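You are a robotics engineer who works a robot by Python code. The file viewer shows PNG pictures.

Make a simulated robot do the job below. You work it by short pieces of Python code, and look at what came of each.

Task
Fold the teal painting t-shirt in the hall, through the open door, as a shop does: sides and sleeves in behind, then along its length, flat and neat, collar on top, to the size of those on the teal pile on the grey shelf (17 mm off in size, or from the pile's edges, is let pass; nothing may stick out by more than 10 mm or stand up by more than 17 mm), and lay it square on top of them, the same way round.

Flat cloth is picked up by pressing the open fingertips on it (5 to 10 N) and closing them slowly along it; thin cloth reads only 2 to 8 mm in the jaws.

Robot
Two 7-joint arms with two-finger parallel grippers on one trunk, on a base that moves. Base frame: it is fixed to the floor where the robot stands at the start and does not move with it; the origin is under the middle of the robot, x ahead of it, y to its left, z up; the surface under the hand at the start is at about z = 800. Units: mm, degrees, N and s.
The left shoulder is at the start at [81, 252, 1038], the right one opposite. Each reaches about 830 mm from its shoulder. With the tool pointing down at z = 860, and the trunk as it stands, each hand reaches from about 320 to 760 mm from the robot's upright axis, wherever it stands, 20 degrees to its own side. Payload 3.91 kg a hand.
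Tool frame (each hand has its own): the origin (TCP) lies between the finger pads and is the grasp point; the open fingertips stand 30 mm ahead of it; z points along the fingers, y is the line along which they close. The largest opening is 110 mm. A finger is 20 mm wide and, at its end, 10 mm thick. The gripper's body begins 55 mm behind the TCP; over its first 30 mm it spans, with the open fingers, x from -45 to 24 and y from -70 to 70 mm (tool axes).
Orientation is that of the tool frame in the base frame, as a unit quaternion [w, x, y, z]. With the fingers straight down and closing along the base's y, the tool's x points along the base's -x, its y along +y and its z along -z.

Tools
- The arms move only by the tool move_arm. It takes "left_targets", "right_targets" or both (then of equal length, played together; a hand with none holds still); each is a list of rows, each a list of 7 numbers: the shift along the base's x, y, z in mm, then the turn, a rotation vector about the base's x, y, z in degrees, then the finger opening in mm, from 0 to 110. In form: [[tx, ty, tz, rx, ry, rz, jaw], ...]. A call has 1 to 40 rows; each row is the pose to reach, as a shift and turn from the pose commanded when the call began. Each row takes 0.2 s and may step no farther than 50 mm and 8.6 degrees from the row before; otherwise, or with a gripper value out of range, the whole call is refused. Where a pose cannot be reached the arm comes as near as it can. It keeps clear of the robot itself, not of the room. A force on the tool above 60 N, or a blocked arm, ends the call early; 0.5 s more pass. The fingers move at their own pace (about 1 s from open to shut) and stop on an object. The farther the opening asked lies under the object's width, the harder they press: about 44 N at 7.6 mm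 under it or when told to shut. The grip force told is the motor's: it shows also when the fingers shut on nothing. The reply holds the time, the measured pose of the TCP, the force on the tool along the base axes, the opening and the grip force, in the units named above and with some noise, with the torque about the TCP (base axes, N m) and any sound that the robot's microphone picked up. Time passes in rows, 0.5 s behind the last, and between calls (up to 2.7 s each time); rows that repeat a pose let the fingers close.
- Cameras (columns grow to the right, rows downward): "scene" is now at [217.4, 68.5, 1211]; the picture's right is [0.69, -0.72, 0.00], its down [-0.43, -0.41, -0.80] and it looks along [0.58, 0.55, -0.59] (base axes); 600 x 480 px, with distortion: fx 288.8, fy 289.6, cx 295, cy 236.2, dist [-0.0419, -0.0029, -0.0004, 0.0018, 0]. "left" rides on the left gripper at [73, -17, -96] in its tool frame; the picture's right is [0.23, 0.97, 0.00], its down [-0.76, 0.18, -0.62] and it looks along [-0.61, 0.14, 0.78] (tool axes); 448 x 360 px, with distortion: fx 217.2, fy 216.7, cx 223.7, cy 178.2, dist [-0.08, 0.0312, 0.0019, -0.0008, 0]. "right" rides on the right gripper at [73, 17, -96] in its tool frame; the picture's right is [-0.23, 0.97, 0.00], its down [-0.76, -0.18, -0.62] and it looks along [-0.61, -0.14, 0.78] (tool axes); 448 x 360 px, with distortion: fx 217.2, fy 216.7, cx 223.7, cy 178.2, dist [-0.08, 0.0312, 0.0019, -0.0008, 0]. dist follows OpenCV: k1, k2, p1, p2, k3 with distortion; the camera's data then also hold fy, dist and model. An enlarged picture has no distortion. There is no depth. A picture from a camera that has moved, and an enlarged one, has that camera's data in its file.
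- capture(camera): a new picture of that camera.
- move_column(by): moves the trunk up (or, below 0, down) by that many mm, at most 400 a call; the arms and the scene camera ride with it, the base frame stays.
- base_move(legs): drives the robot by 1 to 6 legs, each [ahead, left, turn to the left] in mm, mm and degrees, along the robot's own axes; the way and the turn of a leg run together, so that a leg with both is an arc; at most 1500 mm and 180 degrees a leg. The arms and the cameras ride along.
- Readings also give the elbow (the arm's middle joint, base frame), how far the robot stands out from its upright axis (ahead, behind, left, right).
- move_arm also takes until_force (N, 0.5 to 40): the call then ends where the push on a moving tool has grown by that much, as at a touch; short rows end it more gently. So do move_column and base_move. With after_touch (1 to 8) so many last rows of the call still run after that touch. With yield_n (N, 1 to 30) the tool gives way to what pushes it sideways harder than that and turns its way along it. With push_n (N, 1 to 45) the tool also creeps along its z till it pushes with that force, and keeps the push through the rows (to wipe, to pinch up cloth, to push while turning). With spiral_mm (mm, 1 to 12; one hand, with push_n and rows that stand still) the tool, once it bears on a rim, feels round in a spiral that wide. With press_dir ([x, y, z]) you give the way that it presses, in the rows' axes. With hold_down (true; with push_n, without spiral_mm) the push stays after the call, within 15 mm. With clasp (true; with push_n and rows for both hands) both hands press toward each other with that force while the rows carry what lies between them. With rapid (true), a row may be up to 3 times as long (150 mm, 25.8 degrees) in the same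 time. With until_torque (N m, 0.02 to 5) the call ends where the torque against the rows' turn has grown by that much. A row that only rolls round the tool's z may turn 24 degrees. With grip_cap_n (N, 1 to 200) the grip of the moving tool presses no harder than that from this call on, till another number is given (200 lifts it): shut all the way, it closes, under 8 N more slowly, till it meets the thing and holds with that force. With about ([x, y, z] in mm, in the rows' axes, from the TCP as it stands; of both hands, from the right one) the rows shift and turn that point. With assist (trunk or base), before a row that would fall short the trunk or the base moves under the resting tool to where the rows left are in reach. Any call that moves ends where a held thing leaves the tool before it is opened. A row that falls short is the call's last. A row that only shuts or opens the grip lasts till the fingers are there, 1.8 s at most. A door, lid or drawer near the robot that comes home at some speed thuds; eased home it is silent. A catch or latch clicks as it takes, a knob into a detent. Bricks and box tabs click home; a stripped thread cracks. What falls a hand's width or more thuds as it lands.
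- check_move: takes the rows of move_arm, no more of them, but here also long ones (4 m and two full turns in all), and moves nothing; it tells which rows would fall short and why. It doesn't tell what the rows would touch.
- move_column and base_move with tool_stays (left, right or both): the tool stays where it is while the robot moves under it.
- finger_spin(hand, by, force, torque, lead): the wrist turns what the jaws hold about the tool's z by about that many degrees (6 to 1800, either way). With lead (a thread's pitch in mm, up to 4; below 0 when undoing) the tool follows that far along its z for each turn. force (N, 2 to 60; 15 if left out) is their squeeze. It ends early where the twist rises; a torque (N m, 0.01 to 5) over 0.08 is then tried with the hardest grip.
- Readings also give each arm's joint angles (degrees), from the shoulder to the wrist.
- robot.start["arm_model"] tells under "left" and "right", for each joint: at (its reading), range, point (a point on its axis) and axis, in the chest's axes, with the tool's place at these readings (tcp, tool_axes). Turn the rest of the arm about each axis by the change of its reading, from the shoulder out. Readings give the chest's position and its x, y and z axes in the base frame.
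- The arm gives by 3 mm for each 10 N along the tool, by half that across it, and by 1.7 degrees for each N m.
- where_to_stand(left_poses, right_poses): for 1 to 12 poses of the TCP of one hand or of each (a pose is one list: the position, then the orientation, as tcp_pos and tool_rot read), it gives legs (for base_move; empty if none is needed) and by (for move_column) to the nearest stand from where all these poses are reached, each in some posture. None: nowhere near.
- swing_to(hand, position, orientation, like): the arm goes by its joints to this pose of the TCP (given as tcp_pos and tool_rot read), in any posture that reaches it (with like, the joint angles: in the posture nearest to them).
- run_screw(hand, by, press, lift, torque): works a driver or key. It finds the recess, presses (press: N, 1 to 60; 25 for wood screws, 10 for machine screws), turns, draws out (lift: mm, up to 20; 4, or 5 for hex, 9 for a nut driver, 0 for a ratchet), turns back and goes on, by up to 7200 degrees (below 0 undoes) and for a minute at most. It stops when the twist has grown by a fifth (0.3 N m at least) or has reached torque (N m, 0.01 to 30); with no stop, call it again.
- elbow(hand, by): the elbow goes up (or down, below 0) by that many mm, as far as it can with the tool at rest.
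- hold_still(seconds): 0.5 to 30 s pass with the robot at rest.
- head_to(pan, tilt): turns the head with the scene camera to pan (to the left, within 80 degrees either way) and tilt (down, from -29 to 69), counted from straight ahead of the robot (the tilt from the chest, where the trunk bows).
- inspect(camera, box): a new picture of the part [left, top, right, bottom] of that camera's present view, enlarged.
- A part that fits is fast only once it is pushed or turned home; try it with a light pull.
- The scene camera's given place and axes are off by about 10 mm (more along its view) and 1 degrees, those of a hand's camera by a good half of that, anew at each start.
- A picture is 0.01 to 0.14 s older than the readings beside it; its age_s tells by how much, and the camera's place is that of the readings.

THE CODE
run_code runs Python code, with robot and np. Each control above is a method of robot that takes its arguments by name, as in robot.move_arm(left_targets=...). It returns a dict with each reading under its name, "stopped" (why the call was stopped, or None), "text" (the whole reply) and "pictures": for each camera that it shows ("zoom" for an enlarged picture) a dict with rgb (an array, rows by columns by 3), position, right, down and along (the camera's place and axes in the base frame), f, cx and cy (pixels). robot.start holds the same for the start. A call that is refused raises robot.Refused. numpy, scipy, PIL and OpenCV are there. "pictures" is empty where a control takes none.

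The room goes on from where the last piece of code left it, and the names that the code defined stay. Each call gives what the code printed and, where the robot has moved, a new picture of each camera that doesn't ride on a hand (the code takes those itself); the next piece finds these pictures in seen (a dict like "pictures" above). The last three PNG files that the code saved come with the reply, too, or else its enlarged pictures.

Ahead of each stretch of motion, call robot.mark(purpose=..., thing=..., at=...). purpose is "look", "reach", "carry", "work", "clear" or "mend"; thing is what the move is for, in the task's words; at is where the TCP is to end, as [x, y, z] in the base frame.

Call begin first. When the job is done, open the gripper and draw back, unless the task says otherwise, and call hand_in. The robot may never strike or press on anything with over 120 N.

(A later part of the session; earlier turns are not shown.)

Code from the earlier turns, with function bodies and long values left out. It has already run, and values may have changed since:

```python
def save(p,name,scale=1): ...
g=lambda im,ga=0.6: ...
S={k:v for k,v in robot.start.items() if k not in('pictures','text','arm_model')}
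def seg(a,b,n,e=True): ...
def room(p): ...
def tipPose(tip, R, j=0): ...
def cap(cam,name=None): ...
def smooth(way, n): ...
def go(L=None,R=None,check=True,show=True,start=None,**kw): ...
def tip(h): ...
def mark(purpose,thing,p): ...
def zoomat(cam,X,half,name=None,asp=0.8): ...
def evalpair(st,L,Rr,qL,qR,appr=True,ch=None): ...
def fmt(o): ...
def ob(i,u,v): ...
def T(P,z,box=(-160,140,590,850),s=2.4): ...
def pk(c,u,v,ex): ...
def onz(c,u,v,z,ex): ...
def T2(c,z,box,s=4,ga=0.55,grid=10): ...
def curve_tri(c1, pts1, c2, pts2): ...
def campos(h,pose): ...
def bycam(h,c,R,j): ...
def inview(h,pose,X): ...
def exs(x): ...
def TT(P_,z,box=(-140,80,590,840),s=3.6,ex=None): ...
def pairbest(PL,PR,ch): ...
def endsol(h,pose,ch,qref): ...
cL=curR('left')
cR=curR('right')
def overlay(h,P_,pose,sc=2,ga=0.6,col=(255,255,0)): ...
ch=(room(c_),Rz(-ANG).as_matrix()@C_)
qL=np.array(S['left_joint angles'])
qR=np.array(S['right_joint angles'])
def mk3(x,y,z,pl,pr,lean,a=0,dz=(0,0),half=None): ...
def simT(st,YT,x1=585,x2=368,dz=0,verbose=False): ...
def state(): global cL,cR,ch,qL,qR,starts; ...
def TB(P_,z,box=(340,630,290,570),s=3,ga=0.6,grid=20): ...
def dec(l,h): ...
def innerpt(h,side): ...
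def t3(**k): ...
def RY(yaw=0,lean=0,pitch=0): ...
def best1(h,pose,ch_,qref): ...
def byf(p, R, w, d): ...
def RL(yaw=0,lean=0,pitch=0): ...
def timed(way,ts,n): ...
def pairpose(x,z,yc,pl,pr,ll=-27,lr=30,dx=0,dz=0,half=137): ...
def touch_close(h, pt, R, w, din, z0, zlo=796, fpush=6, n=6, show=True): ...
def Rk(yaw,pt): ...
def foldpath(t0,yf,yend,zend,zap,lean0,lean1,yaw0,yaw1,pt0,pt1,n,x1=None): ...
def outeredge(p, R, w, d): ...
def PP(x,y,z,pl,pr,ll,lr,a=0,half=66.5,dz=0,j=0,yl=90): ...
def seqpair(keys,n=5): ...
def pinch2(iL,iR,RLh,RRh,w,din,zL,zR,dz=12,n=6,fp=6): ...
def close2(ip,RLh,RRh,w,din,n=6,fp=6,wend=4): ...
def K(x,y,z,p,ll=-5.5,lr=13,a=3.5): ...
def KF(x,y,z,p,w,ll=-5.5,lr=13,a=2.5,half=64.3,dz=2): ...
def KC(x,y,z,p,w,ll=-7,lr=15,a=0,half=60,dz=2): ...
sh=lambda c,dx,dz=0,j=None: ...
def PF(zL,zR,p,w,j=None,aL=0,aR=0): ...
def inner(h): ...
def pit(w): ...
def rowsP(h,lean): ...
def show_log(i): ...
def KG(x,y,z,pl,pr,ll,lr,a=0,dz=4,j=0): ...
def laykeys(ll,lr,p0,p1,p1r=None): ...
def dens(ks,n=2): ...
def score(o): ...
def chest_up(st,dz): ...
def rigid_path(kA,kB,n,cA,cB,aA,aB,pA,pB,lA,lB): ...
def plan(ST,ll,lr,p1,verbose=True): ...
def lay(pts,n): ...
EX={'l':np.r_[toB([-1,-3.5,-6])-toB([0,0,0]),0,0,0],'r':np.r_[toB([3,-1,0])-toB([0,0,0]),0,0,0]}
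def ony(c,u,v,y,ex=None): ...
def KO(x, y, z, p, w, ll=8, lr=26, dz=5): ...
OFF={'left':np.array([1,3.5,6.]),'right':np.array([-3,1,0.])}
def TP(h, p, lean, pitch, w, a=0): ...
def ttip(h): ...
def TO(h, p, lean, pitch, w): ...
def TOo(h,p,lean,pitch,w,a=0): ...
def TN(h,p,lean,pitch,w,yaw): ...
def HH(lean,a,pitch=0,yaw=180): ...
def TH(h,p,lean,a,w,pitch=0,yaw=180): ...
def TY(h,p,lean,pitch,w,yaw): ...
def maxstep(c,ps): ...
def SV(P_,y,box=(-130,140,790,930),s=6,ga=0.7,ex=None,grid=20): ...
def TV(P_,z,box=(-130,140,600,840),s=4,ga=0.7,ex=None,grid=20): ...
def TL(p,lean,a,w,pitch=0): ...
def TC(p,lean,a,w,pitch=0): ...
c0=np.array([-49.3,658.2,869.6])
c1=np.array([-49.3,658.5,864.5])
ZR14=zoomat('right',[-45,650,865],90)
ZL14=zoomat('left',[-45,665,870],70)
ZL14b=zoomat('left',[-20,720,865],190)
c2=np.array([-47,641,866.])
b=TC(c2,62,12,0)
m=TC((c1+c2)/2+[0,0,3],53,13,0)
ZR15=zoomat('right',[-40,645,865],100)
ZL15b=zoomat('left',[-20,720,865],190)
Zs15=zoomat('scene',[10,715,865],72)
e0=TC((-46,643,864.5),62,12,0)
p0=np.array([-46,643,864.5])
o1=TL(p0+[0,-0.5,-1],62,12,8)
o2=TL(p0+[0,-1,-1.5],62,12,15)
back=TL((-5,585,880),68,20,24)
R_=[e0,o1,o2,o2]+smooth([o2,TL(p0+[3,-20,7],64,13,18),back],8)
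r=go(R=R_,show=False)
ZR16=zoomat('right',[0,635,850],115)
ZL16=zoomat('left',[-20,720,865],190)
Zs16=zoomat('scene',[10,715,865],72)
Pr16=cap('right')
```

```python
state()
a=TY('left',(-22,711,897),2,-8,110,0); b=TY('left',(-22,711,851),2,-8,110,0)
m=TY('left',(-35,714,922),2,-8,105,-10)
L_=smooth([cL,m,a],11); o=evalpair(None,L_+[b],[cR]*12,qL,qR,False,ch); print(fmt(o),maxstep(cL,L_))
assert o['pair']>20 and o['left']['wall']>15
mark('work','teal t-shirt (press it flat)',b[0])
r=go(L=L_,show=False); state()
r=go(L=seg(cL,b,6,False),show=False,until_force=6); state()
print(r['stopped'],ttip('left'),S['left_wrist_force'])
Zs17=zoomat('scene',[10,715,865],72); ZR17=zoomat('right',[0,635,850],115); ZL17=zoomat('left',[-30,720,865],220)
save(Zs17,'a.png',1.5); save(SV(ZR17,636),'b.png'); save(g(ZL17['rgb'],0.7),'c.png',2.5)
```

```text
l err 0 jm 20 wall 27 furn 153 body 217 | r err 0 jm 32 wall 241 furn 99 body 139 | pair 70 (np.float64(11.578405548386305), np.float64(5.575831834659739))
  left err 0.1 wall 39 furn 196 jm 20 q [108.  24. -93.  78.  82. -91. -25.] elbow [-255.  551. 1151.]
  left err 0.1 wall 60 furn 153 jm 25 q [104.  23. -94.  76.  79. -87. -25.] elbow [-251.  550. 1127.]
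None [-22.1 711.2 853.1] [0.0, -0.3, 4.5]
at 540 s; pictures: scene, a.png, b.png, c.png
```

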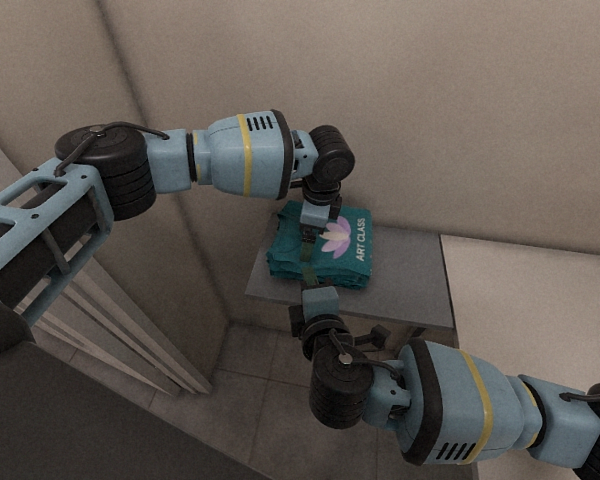

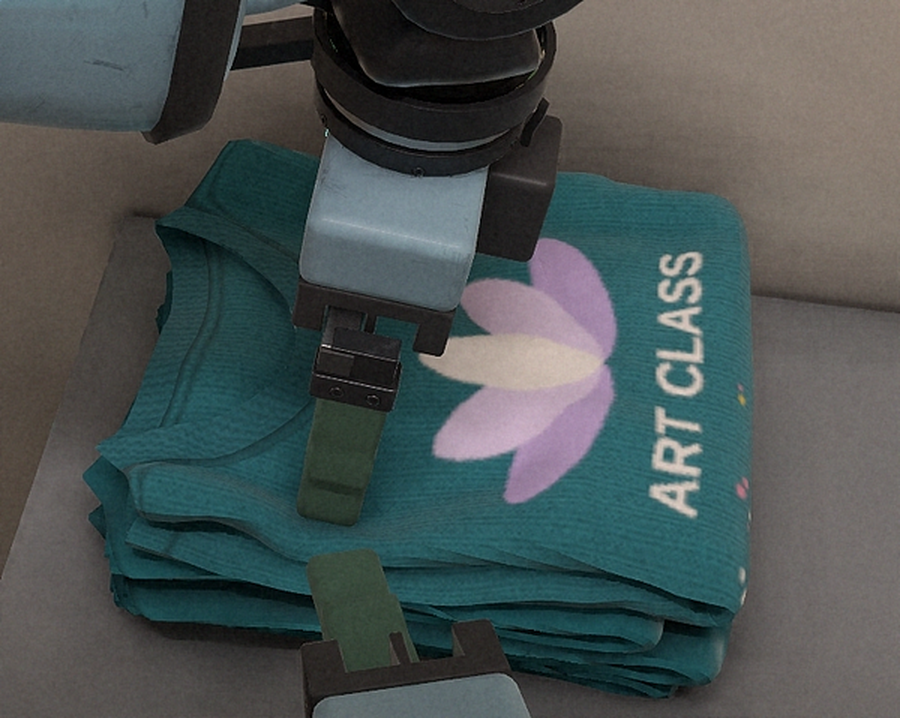

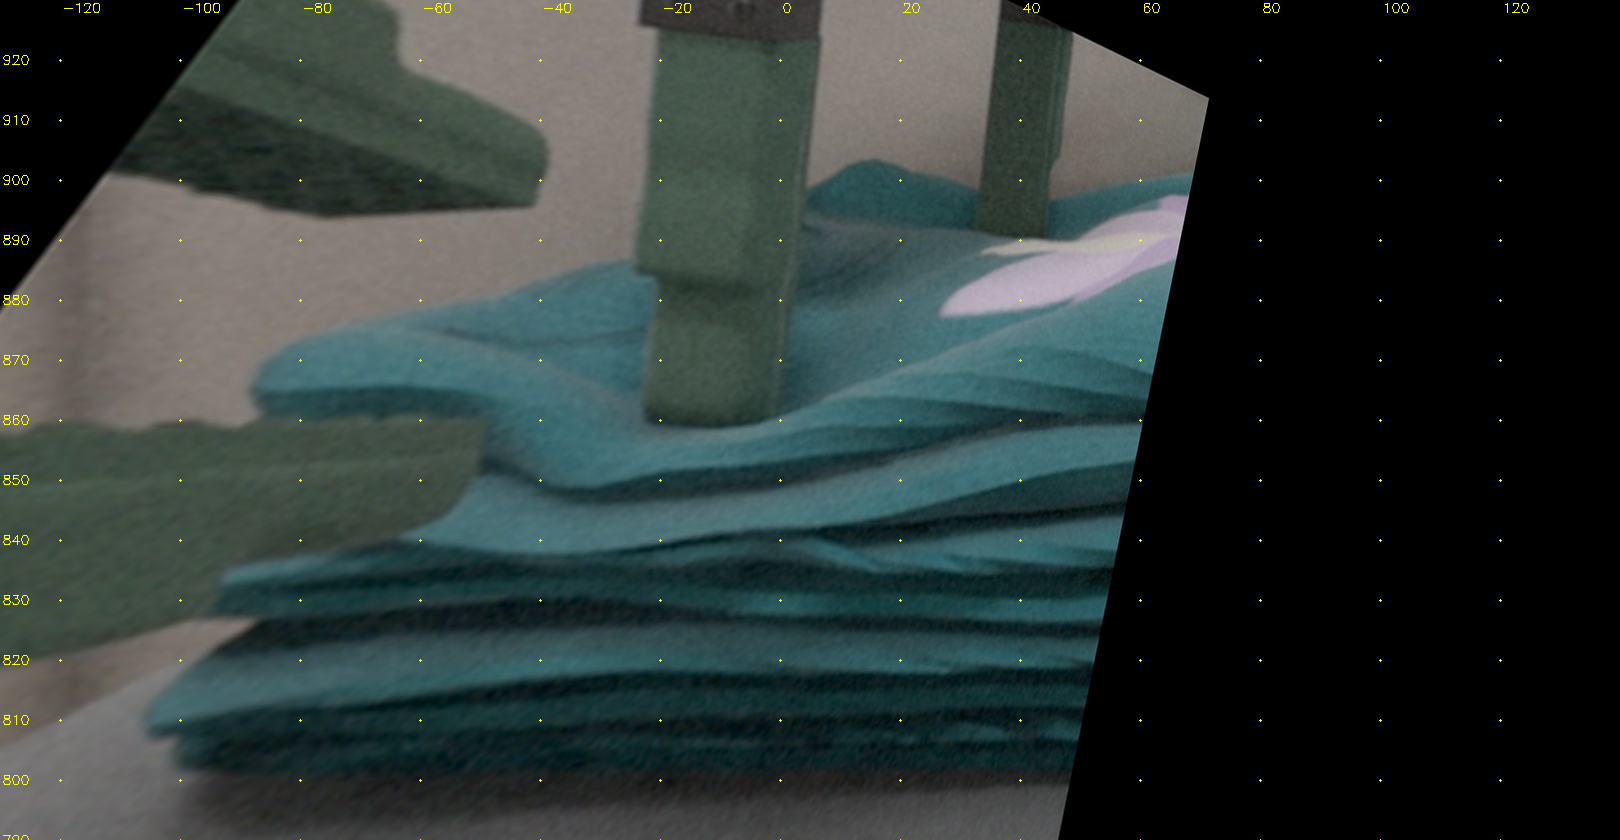

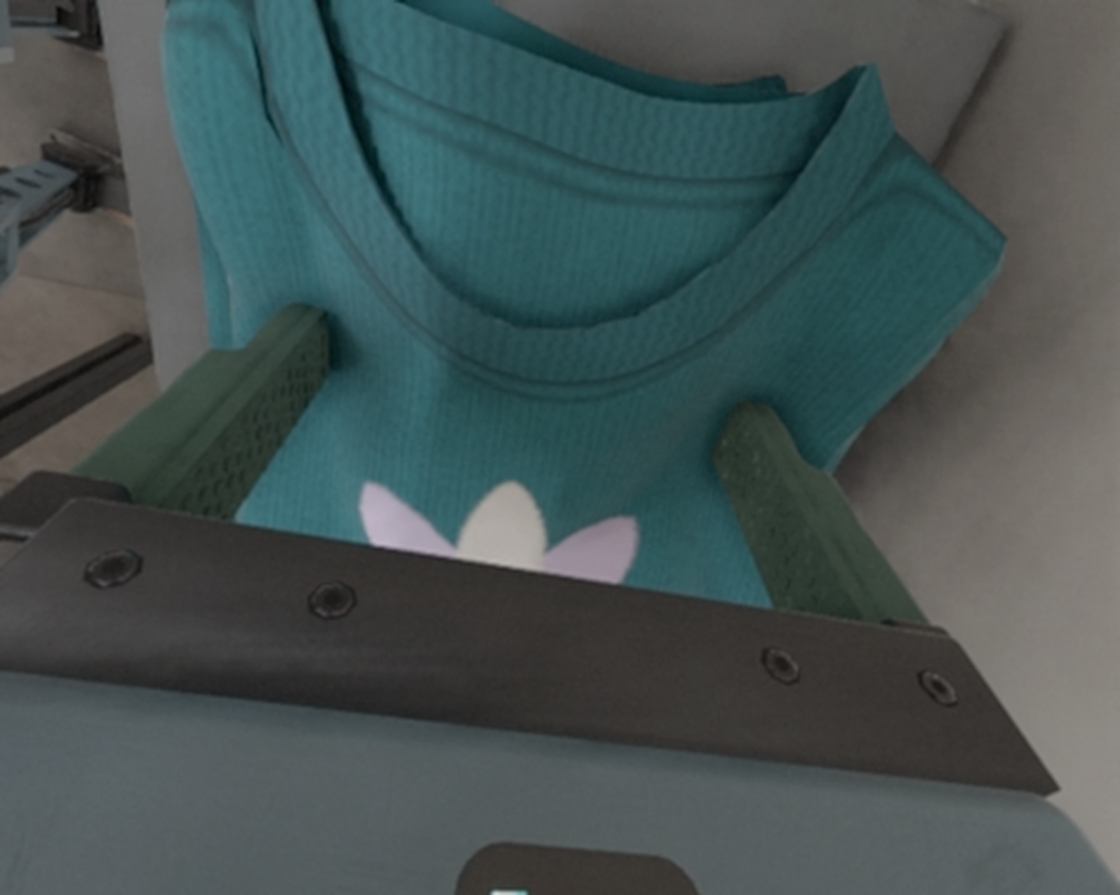

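```python
state()
a=TY('left',(-22,711,905),2,-8,110,0); b=TY('left',(-70,640,1005),2,-14,110,0)
L_=smooth([cL,a,b],14)
rb=TH('right',(105,520,900),68,25,80)
R_=seg(cR,rb,14)
o=evalpair(None,L_,R_,qL,qR,False,ch); print(fmt(o),maxstep(cL,L_),maxstep(cR,R_))
assert o['pair']>20 and o['left']['wall']>15 and o['right']['furn']>25 and o['right']['body']>60
mark('clear','teal t-shirt on the pile',b[0])
r=go(L=L_,R=R_,show=False); state()
print(r['stopped'],ttip('left'),ttip('right'))
Zs18=zoomat('scene',[10,715,865],72); ZR18=zoomat('right',[20,660,850],120); ZL18=zoomat('left',[0,715,865],130); Pr18=cap('right'); Pl18=cap('left')
save(Zs18,'a.png',1.5); save(SV(ZR18,636),'b.png'); save(TV(ZL18,868,ex=EX['l'],s=5),'c.png'); print(np.round(room(np.array(Pr18['position']))),np.round(room(np.array(Pl18['position']))))
```

```text
l err 0 jm 9 wall 14 furn 163 body 202 | r err 0 jm 10 wall 219 furn 94 body 103 | pair 78 (np.float64(16.658020056814728), np.float64(0.7665798324119667)) (np.float64(12.12394666645979), np.float64(0.45884019320109903))
Traceback (most recent call last):
  File "code327", line 7, in <module>
    assert o['pair']>20 and o['left']['wall']>15 and o['right']['furn']>25 and o['right']['body']>60
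           ^^^^^^^^^^^^^^^^^^^^^^^^^^^^^^^^^^^^^^^^^^^^^^^^^^^^^^^^^^^^^^^^^^^^^^^^^^^^^^^^^^^^^^^^^
AssertionError
at 540 s; pictures: none, as the robot has not moved
```

```python
best=None
for (x,y,z,pitch,lean) in ((-45,655,990,-10,5),(-40,660,990,-8,8),(-30,660,1000,-8,8)):
  for rp in ((105,545,900),(120,550,900)):
    a=TY('left',(-22,711,905),2,-8,110,0); b=TY('left',(x,y,z),lean,pitch,110,0)
    L_=smooth([cL,a,b],13); rb=TH('right',rp,68,25,80); R_=seg(cR,rb,13)
    o=evalpair(None,L_,R_,qL,qR,False,ch); print(x,y,z,rp,fmt(o))
    if best is None and o['left']['wall']>20 and o['left']['jm']>10 and o['right']['jm']>10 and o['right']['furn']>25 and o['pair']>20: best=(L_,R_,b)
L_,R_,b=best
mark('clear','teal t-shirt on the pile',b[0])
r=go(L=L_,R=R_,show=False); state()
print(r['stopped'],ttip('left'),ttip('right'))
Zs18=zoomat('scene',[10,715,865],72); ZR18=zoomat('right',[20,660,850],120); ZL18=zoomat('left',[0,715,865],130); Pr18=cap('right'); Pl18=cap('left')
save(Zs18,'a.png',1.5); save(SV(ZR18,636),'b.png'); save(TV(ZL18,868,ex=EX['l'],s=5),'c.png'); print(np.round(room(np.array(Pr18['position']))),np.round(room(np.array(Pl18['position']))))
```

```text
-45 655 990 (105, 545, 900) l err 0 jm 15 wall 24 furn 163 body 204 | r err 0 jm 13 wall 221 furn 95 body 120 | pair 77
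-45 655 990 (120, 550, 900) l err 0 jm 15 wall 24 furn 163 body 204 | r err 0 jm 13 wall 209 furn 95 body 125 | pair 77
-40 660 990 (105, 545, 900) l err 0 jm 17 wall 20 furn 162 body 201 | r err 0 jm 13 wall 221 furn 95 body 120 | pair 77
-40 660 990 (120, 550, 900) l err 0 jm 17 wall 20 furn 162 body 201 | r err 0 jm 13 wall 209 furn 95 body 125 | pair 77
-30 660 1000 (105, 545, 900) l err 0 jm 16 wall 29 furn 163 body 200 | r err 0 jm 13 wall 221 furn 95 body 120 | pair 77
-30 660 1000 (120, 550, 900) l err 0 jm 16 wall 29 furn 163 body 200 | r err 0 jm 13 wall 209 furn 95 body 125 | pair 77
  left err 0.2 wall 24 furn 163 jm 15 q [ 117.   32.  -90.   98.   87. -100.  -14.] elbow [-299.  543. 1200.]
  right err 0.3 wall 221 furn 95 jm 13 q [  81.   35. -100.  131.  -15.  -64.   -7.] elbow [ 493.  328. 1019.]
None [-44.9 655.2 988.2] [105.1 546.  899.4]
[220. 467. 932.] [ -94.  632. 1128.]
at 543 s; pictures: scene, a.png, b.png, c.png
```

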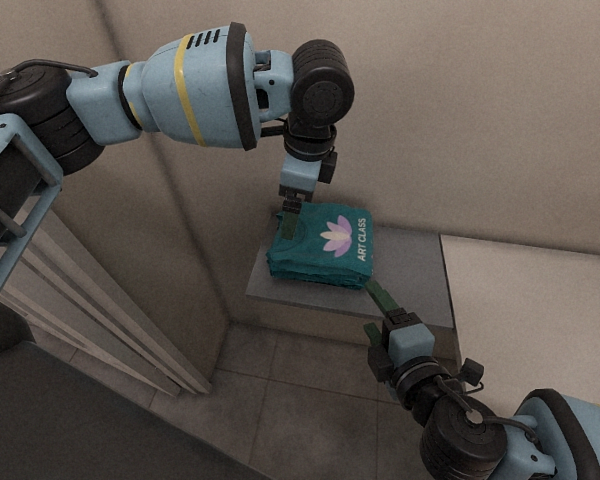

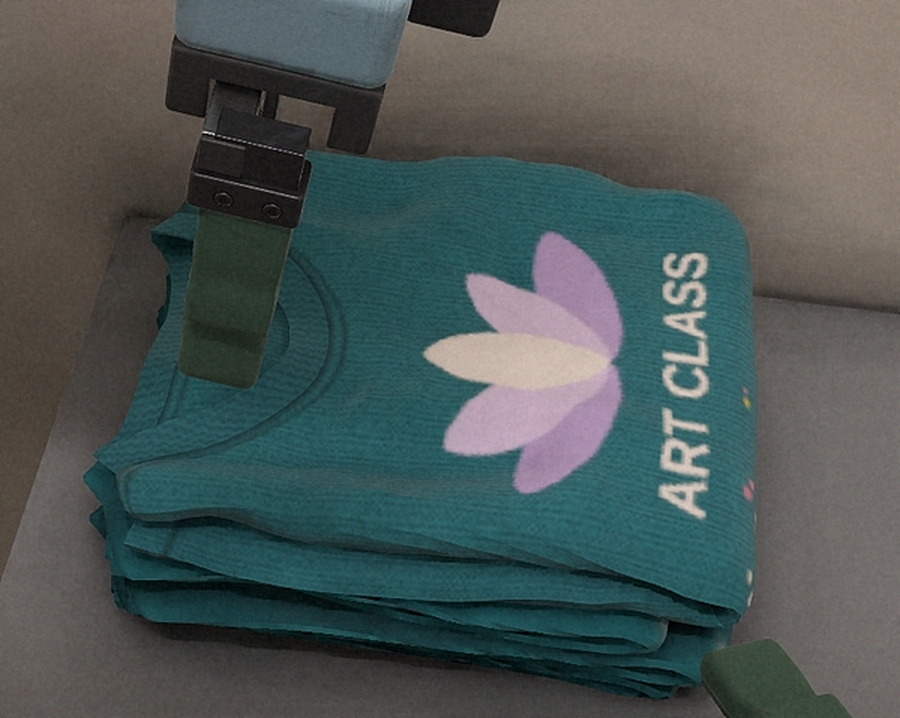

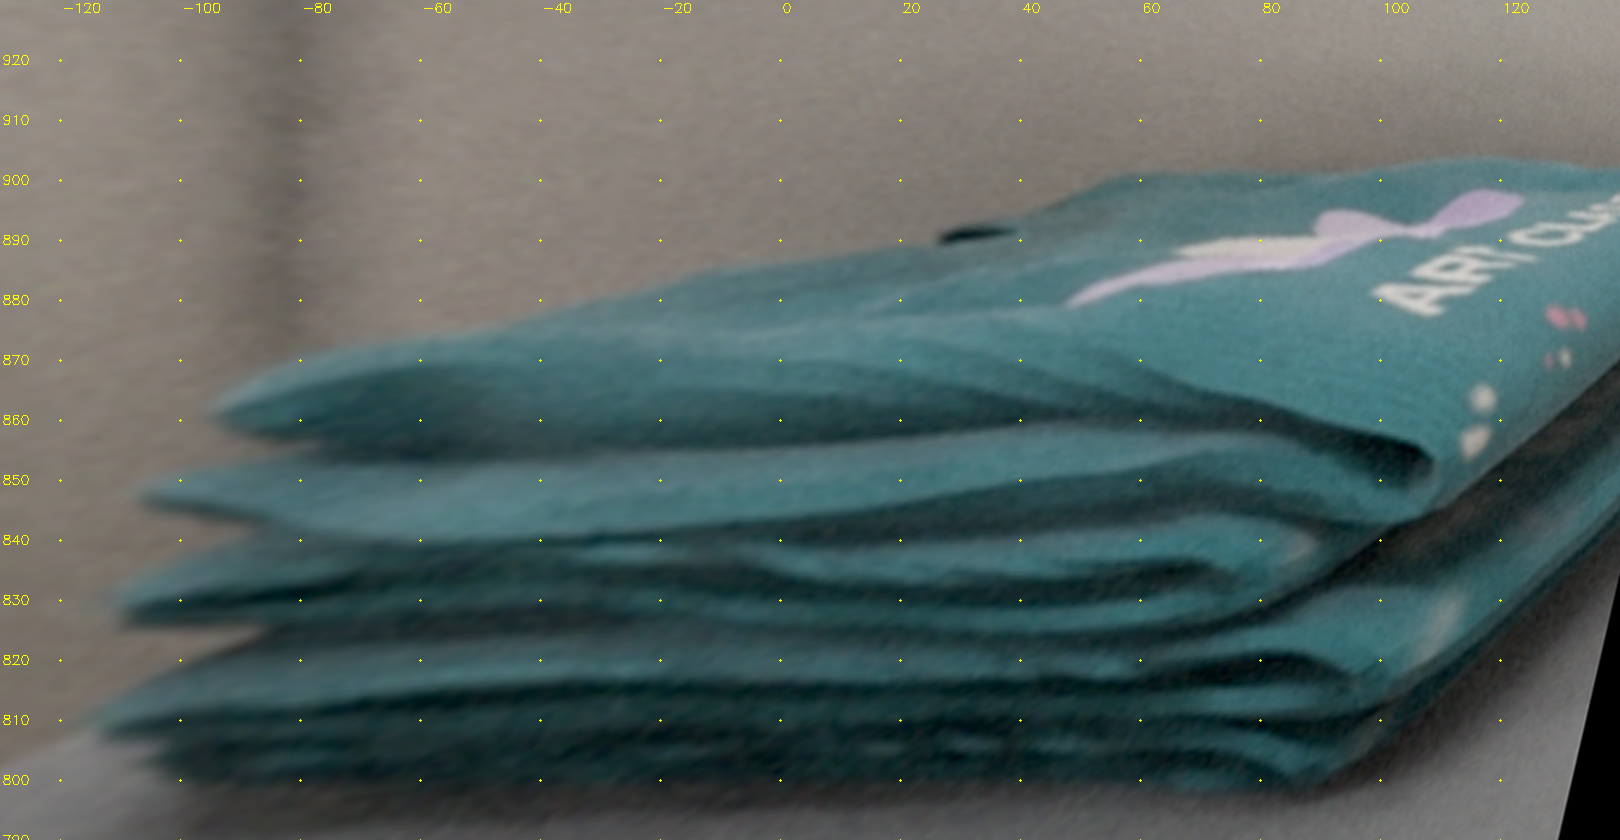

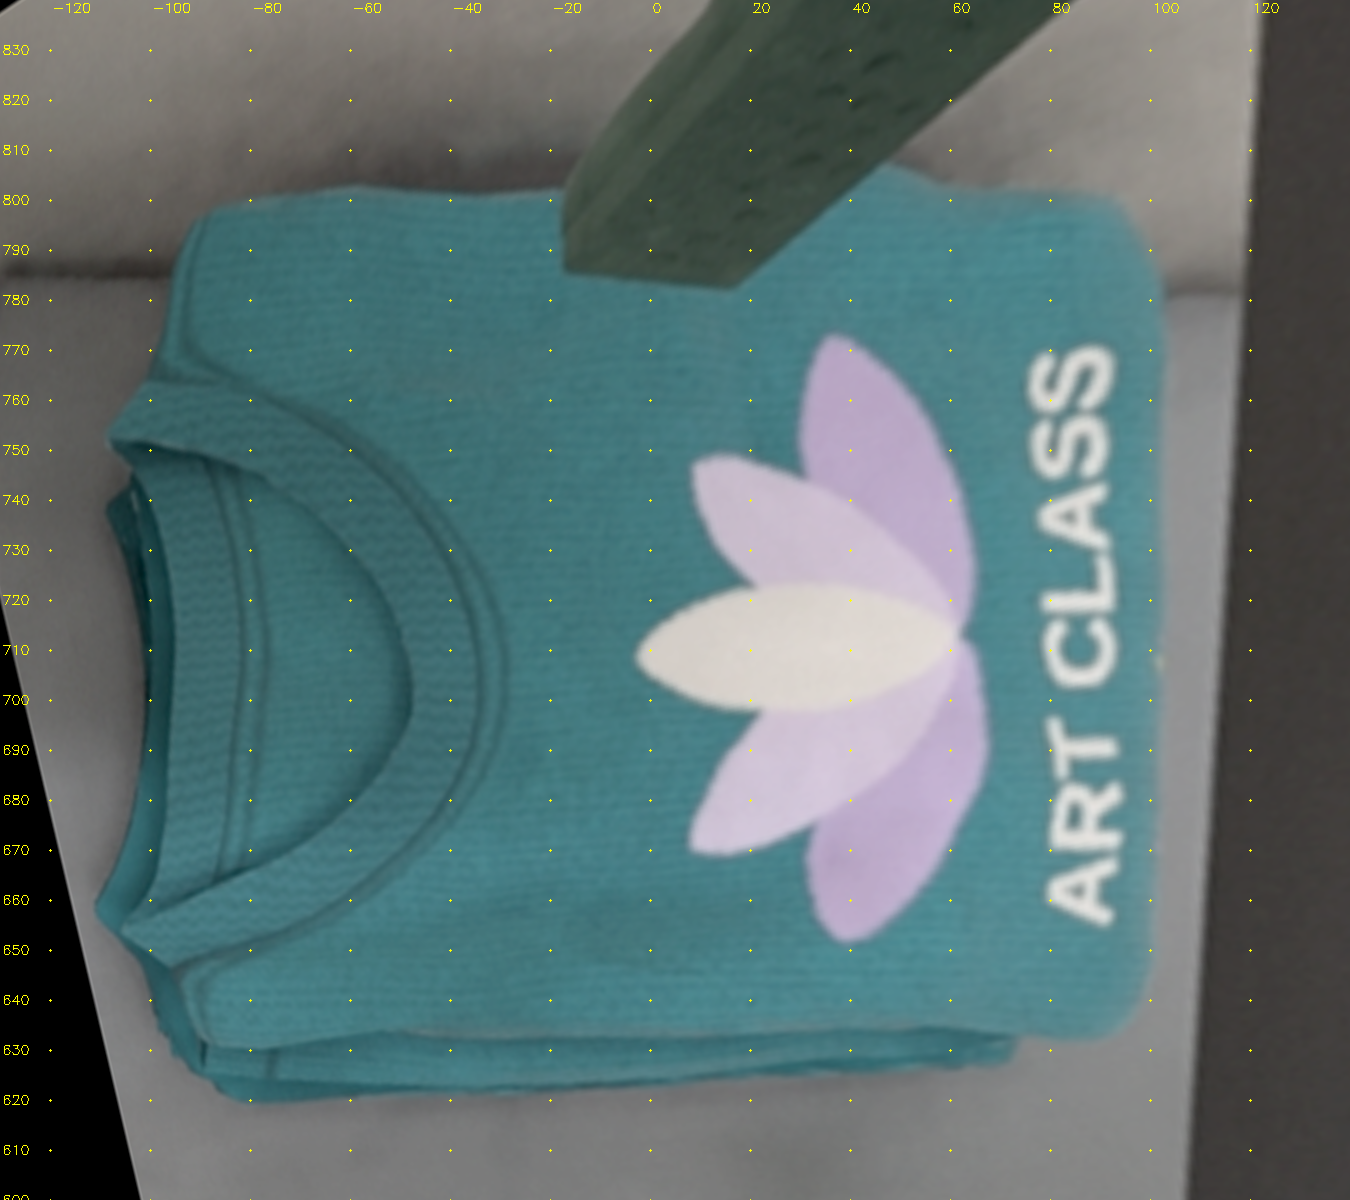

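```python
Za=zoomat('left',[-50,630,855],45); Zb=zoomat('left',[40,632,855],45); Zc=zoomat('scene',[-40,630,850],38)
A=TV(Za,856,box=(-110,10,605,660),s=12,ex=EX['l'],grid=10,ga=0.75); B=TV(Zb,856,box=(-5,115,605,660),s=12,ex=EX['l'],grid=10,ga=0.75)
save(np.vstack([A,B]),'a.png'); save(g(Zc['rgb'],0.7),'b.png',2)
```

```text
at 543 s; pictures: a.png, b.png
```

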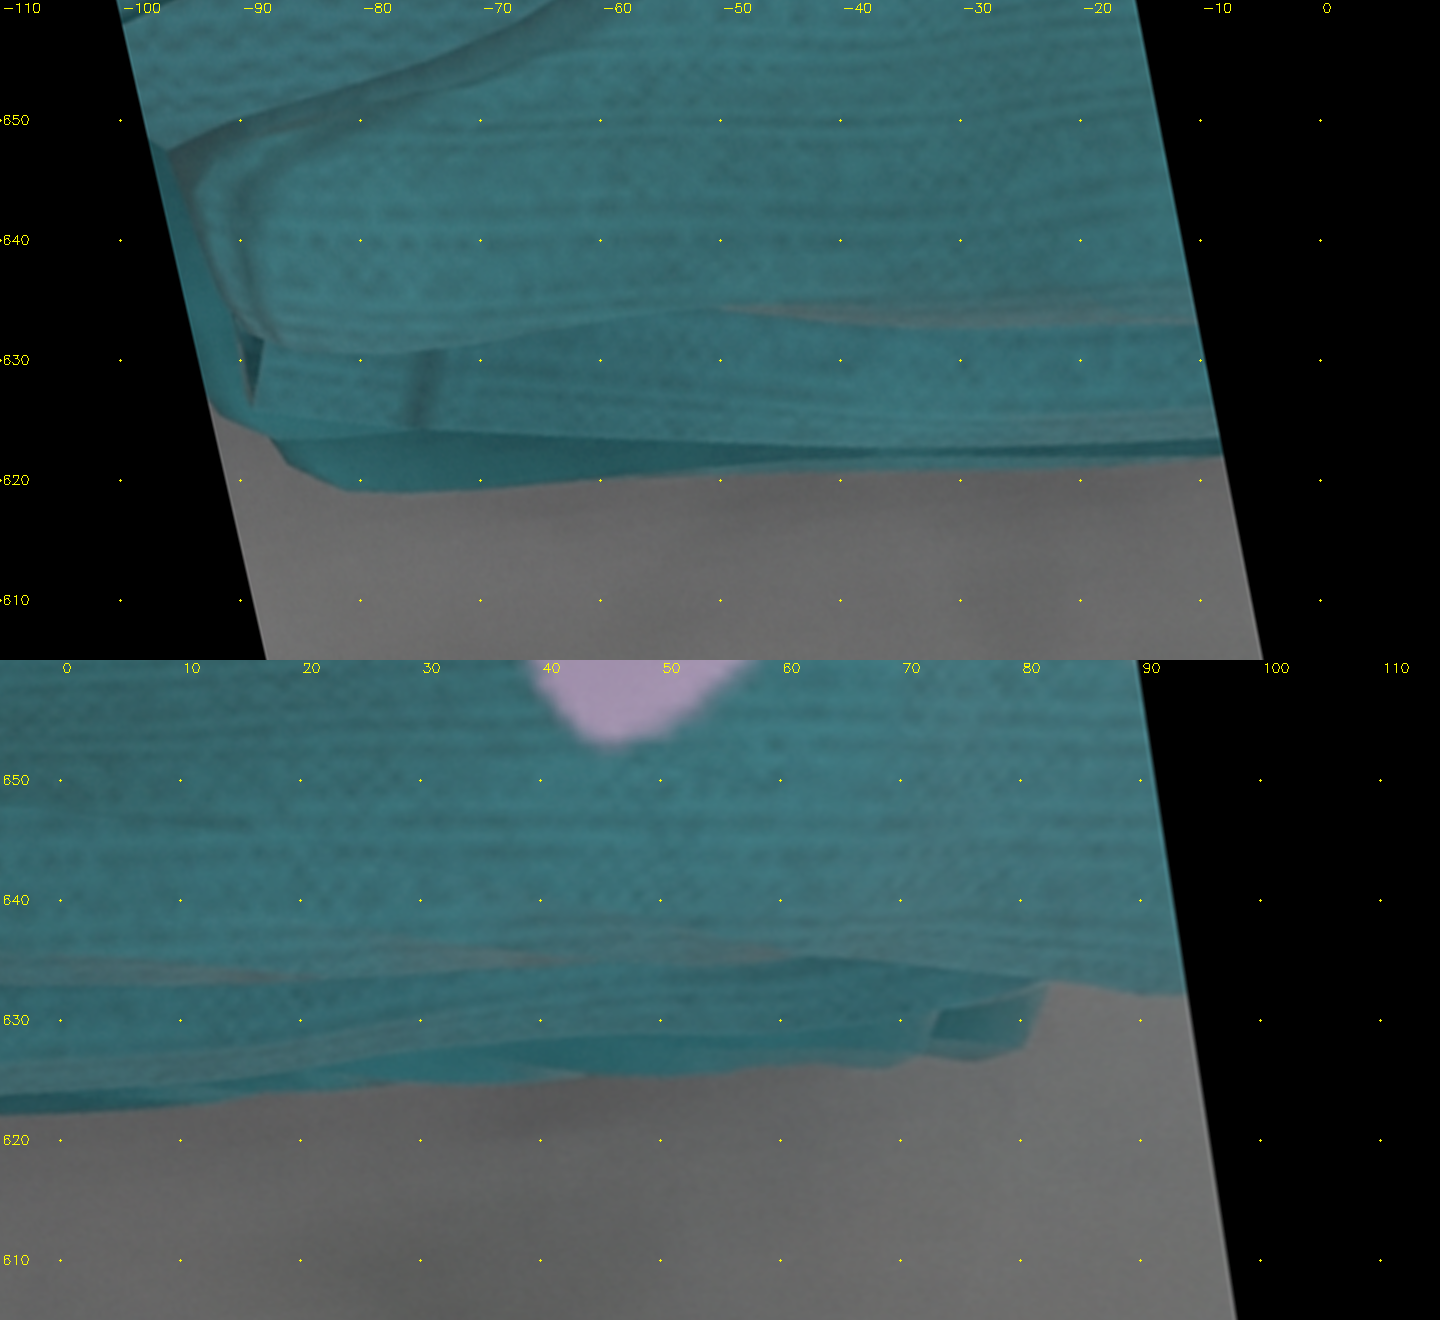

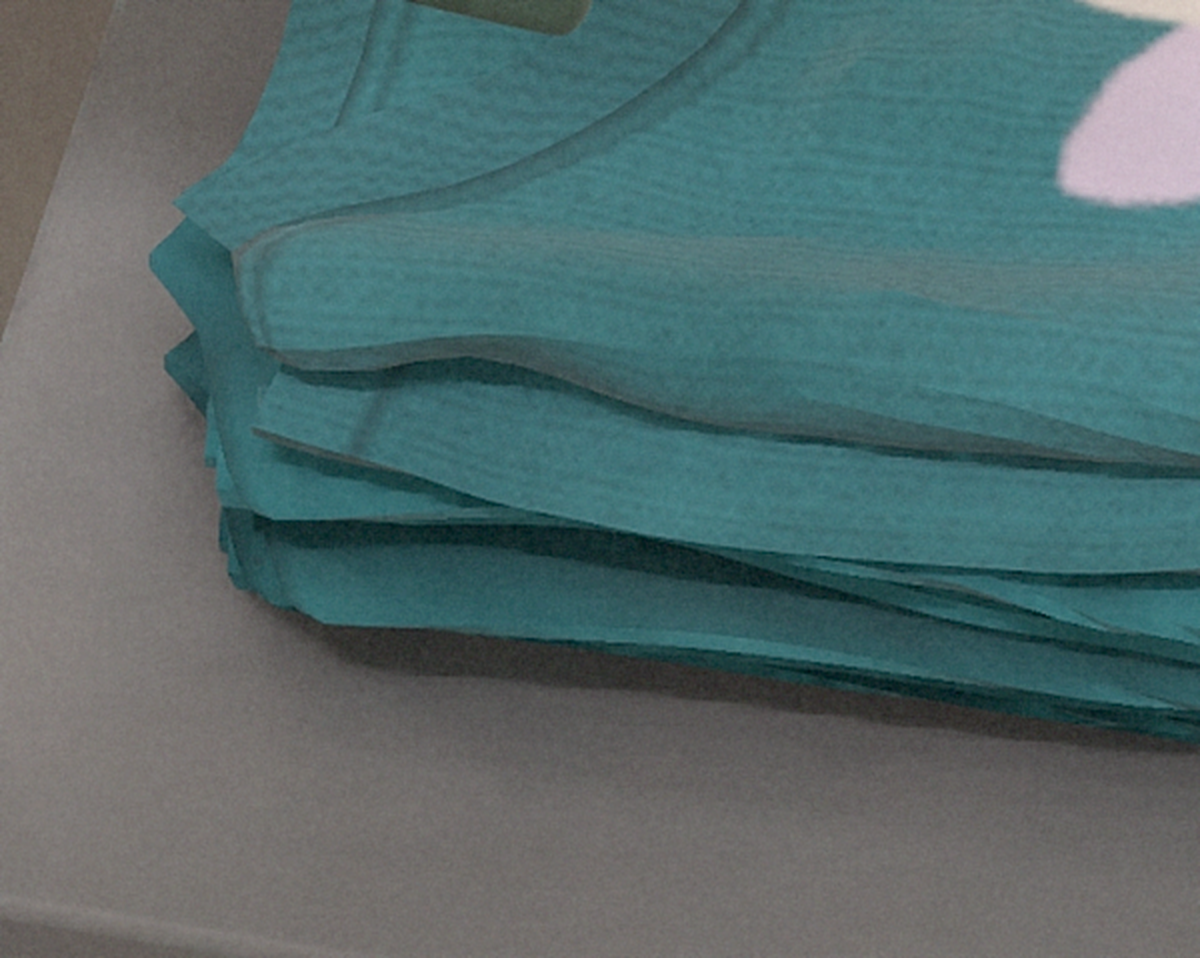

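```python
state()
print(ttip('left'),ttip('right'))
pre=TL((-25,606,853.5),80,12,42); end=TL((-29,634,853),80,12,42)
mid=TL((10,585,858),77,15,50)
R1=smooth([cR,mid,pre],10); R2=seg(pre,end,6)
o=evalpair(None,[cL]*16,R1+R2,qL,qR,False,ch); print(fmt(o),maxstep(cR,R1+R2))
assert o['pair']>15 and o['right']['furn']>15 and o['right']['jm']>8
mark('work','teal t-shirt (nudge the hem edge flush)',end[0])
r=go(R=R1+R2,show=False); state()
print(r['stopped'],ttip('right'),S['right_wrist_force'])
ZR19=zoomat('right',[-25,632,852],100); Za19=zoomat('left',[-25,630,855],70)
save(TV(Za19,856,box=(-110,60,600,670),s=10,ex=EX['l'],grid=10,ga=0.75),'a.png'); save(np.rot90(g(ZR19['rgb'],0.7),-1).copy(),'b.png',2.5)
```

```text
[-44.9 655.2 988.2] [105.1 546.  899.4]
l err 0 jm 14 wall 25 furn 269 body 205 | r err 0 jm 15 wall 194 furn 62 body 122 | pair 99 (np.float64(19.39241679018067), np.float64(2.332043119624788))
  right err 0.2 wall 231 furn 62 jm 15 q [ 72.   2. -97.  92. -32. -71.   2.] elbow [313. 372. 958.]
None [-29.4 636.9 874.1] [0.2, -3.6, -2.5]
at 547 s; pictures: scene, a.png, b.png
```

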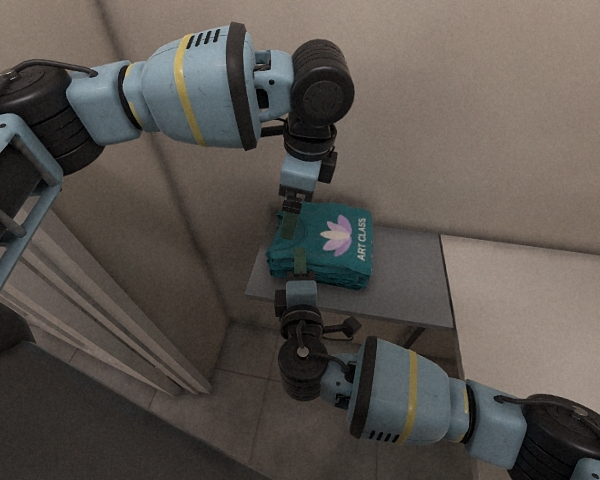

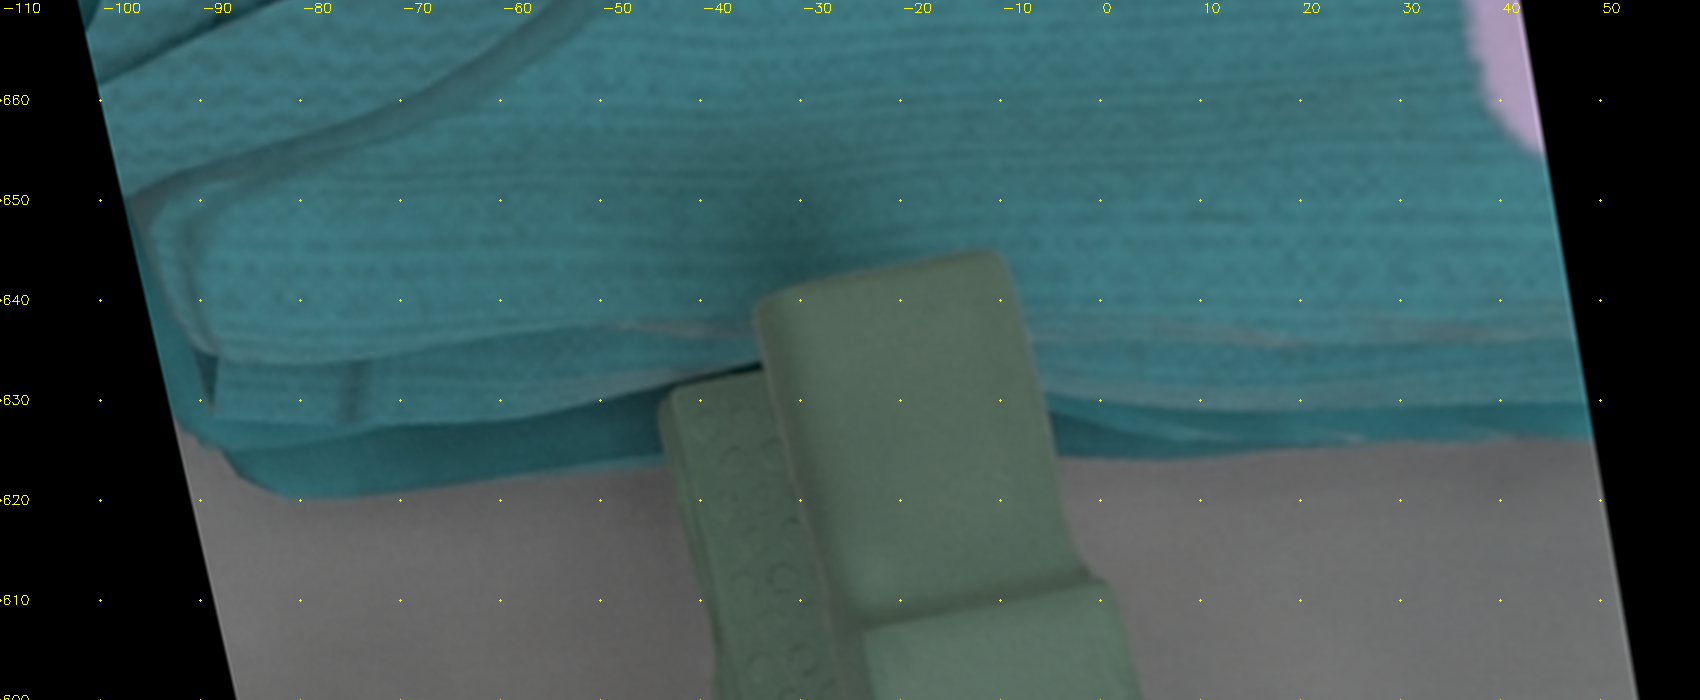

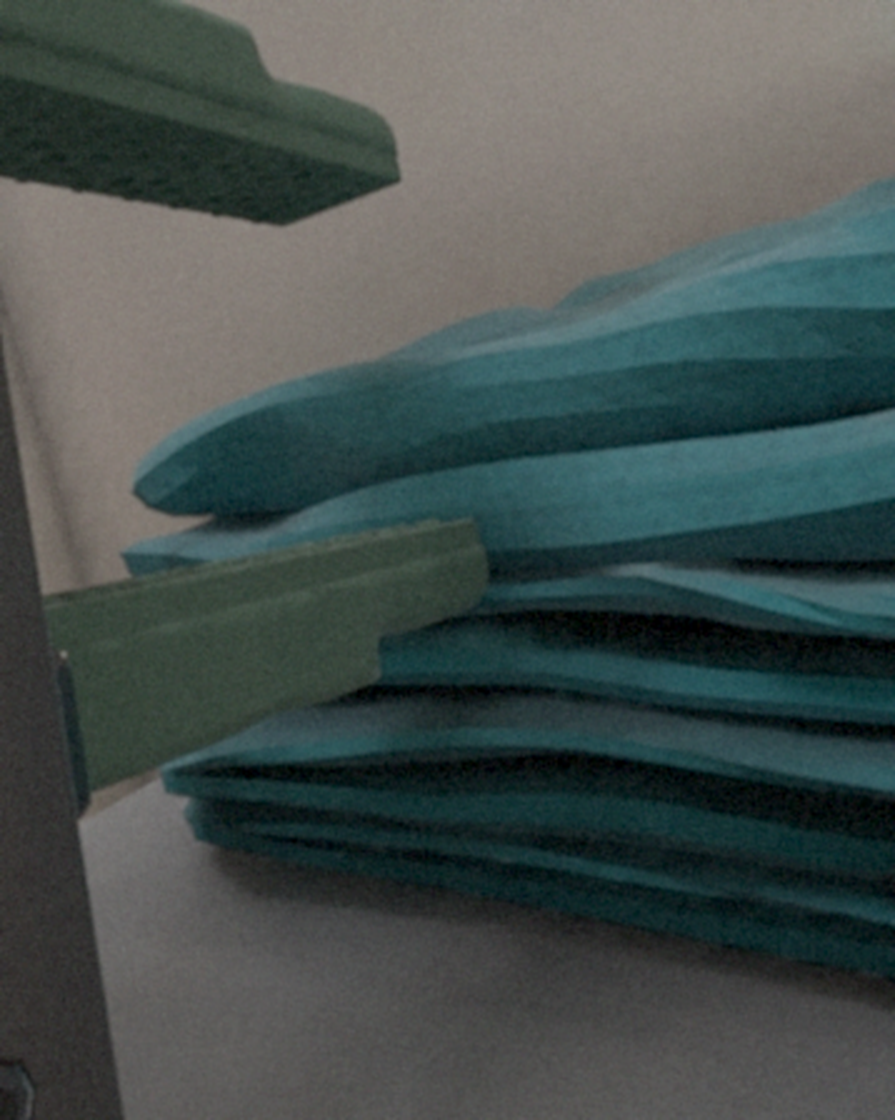

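```python
state()
b1=TL((-24,604,856),80,12,42); rb=TH('right',(105,546,900),68,25,80)
R_=smooth([cR,b1,rb],13)
o=evalpair(None,[cL]*13,R_,qL,qR,False,ch); print(fmt(o),maxstep(cR,R_))
assert o['pair']>15 and o['right']['furn']>15 and o['right']['jm']>8
mark('clear','teal t-shirt on the pile',rb[0])
r=go(R=R_,show=False); state()
print(r['stopped'],ttip('right'),S['right_wrist_force'])
ZR20=zoomat('right',[20,660,850],120); Za20=zoomat('left',[-15,630,855],80); ZL20=zoomat('left',[0,715,865],130); Zs20=zoomat('scene',[10,715,865],72)
save(TV(Za20,856,box=(-110,80,605,665),s=10,ex=EX['l'],grid=10,ga=0.75),'a.png'); save(SV(ZR20,636),'b.png'); save(TV(ZL20,868,ex=EX['l'],s=5),'c.png')
```

```text
l err 0 jm 14 wall 26 furn 269 body 205 | r err 0 jm 14 wall 204 furn 62 body 120 | pair 107 (np.float64(19.051588767978497), np.float64(2.091248435329195))
  right err 0.2 wall 221 furn 62 jm 14 q [  80.   35. -100.  130.  -15.  -64.   -8.] elbow [ 493.  327. 1017.]
None [105.2 546.9 900.3] [0.6, -3.2, -2.0]
at 550 s; pictures: scene, a.png, b.png, c.png
```

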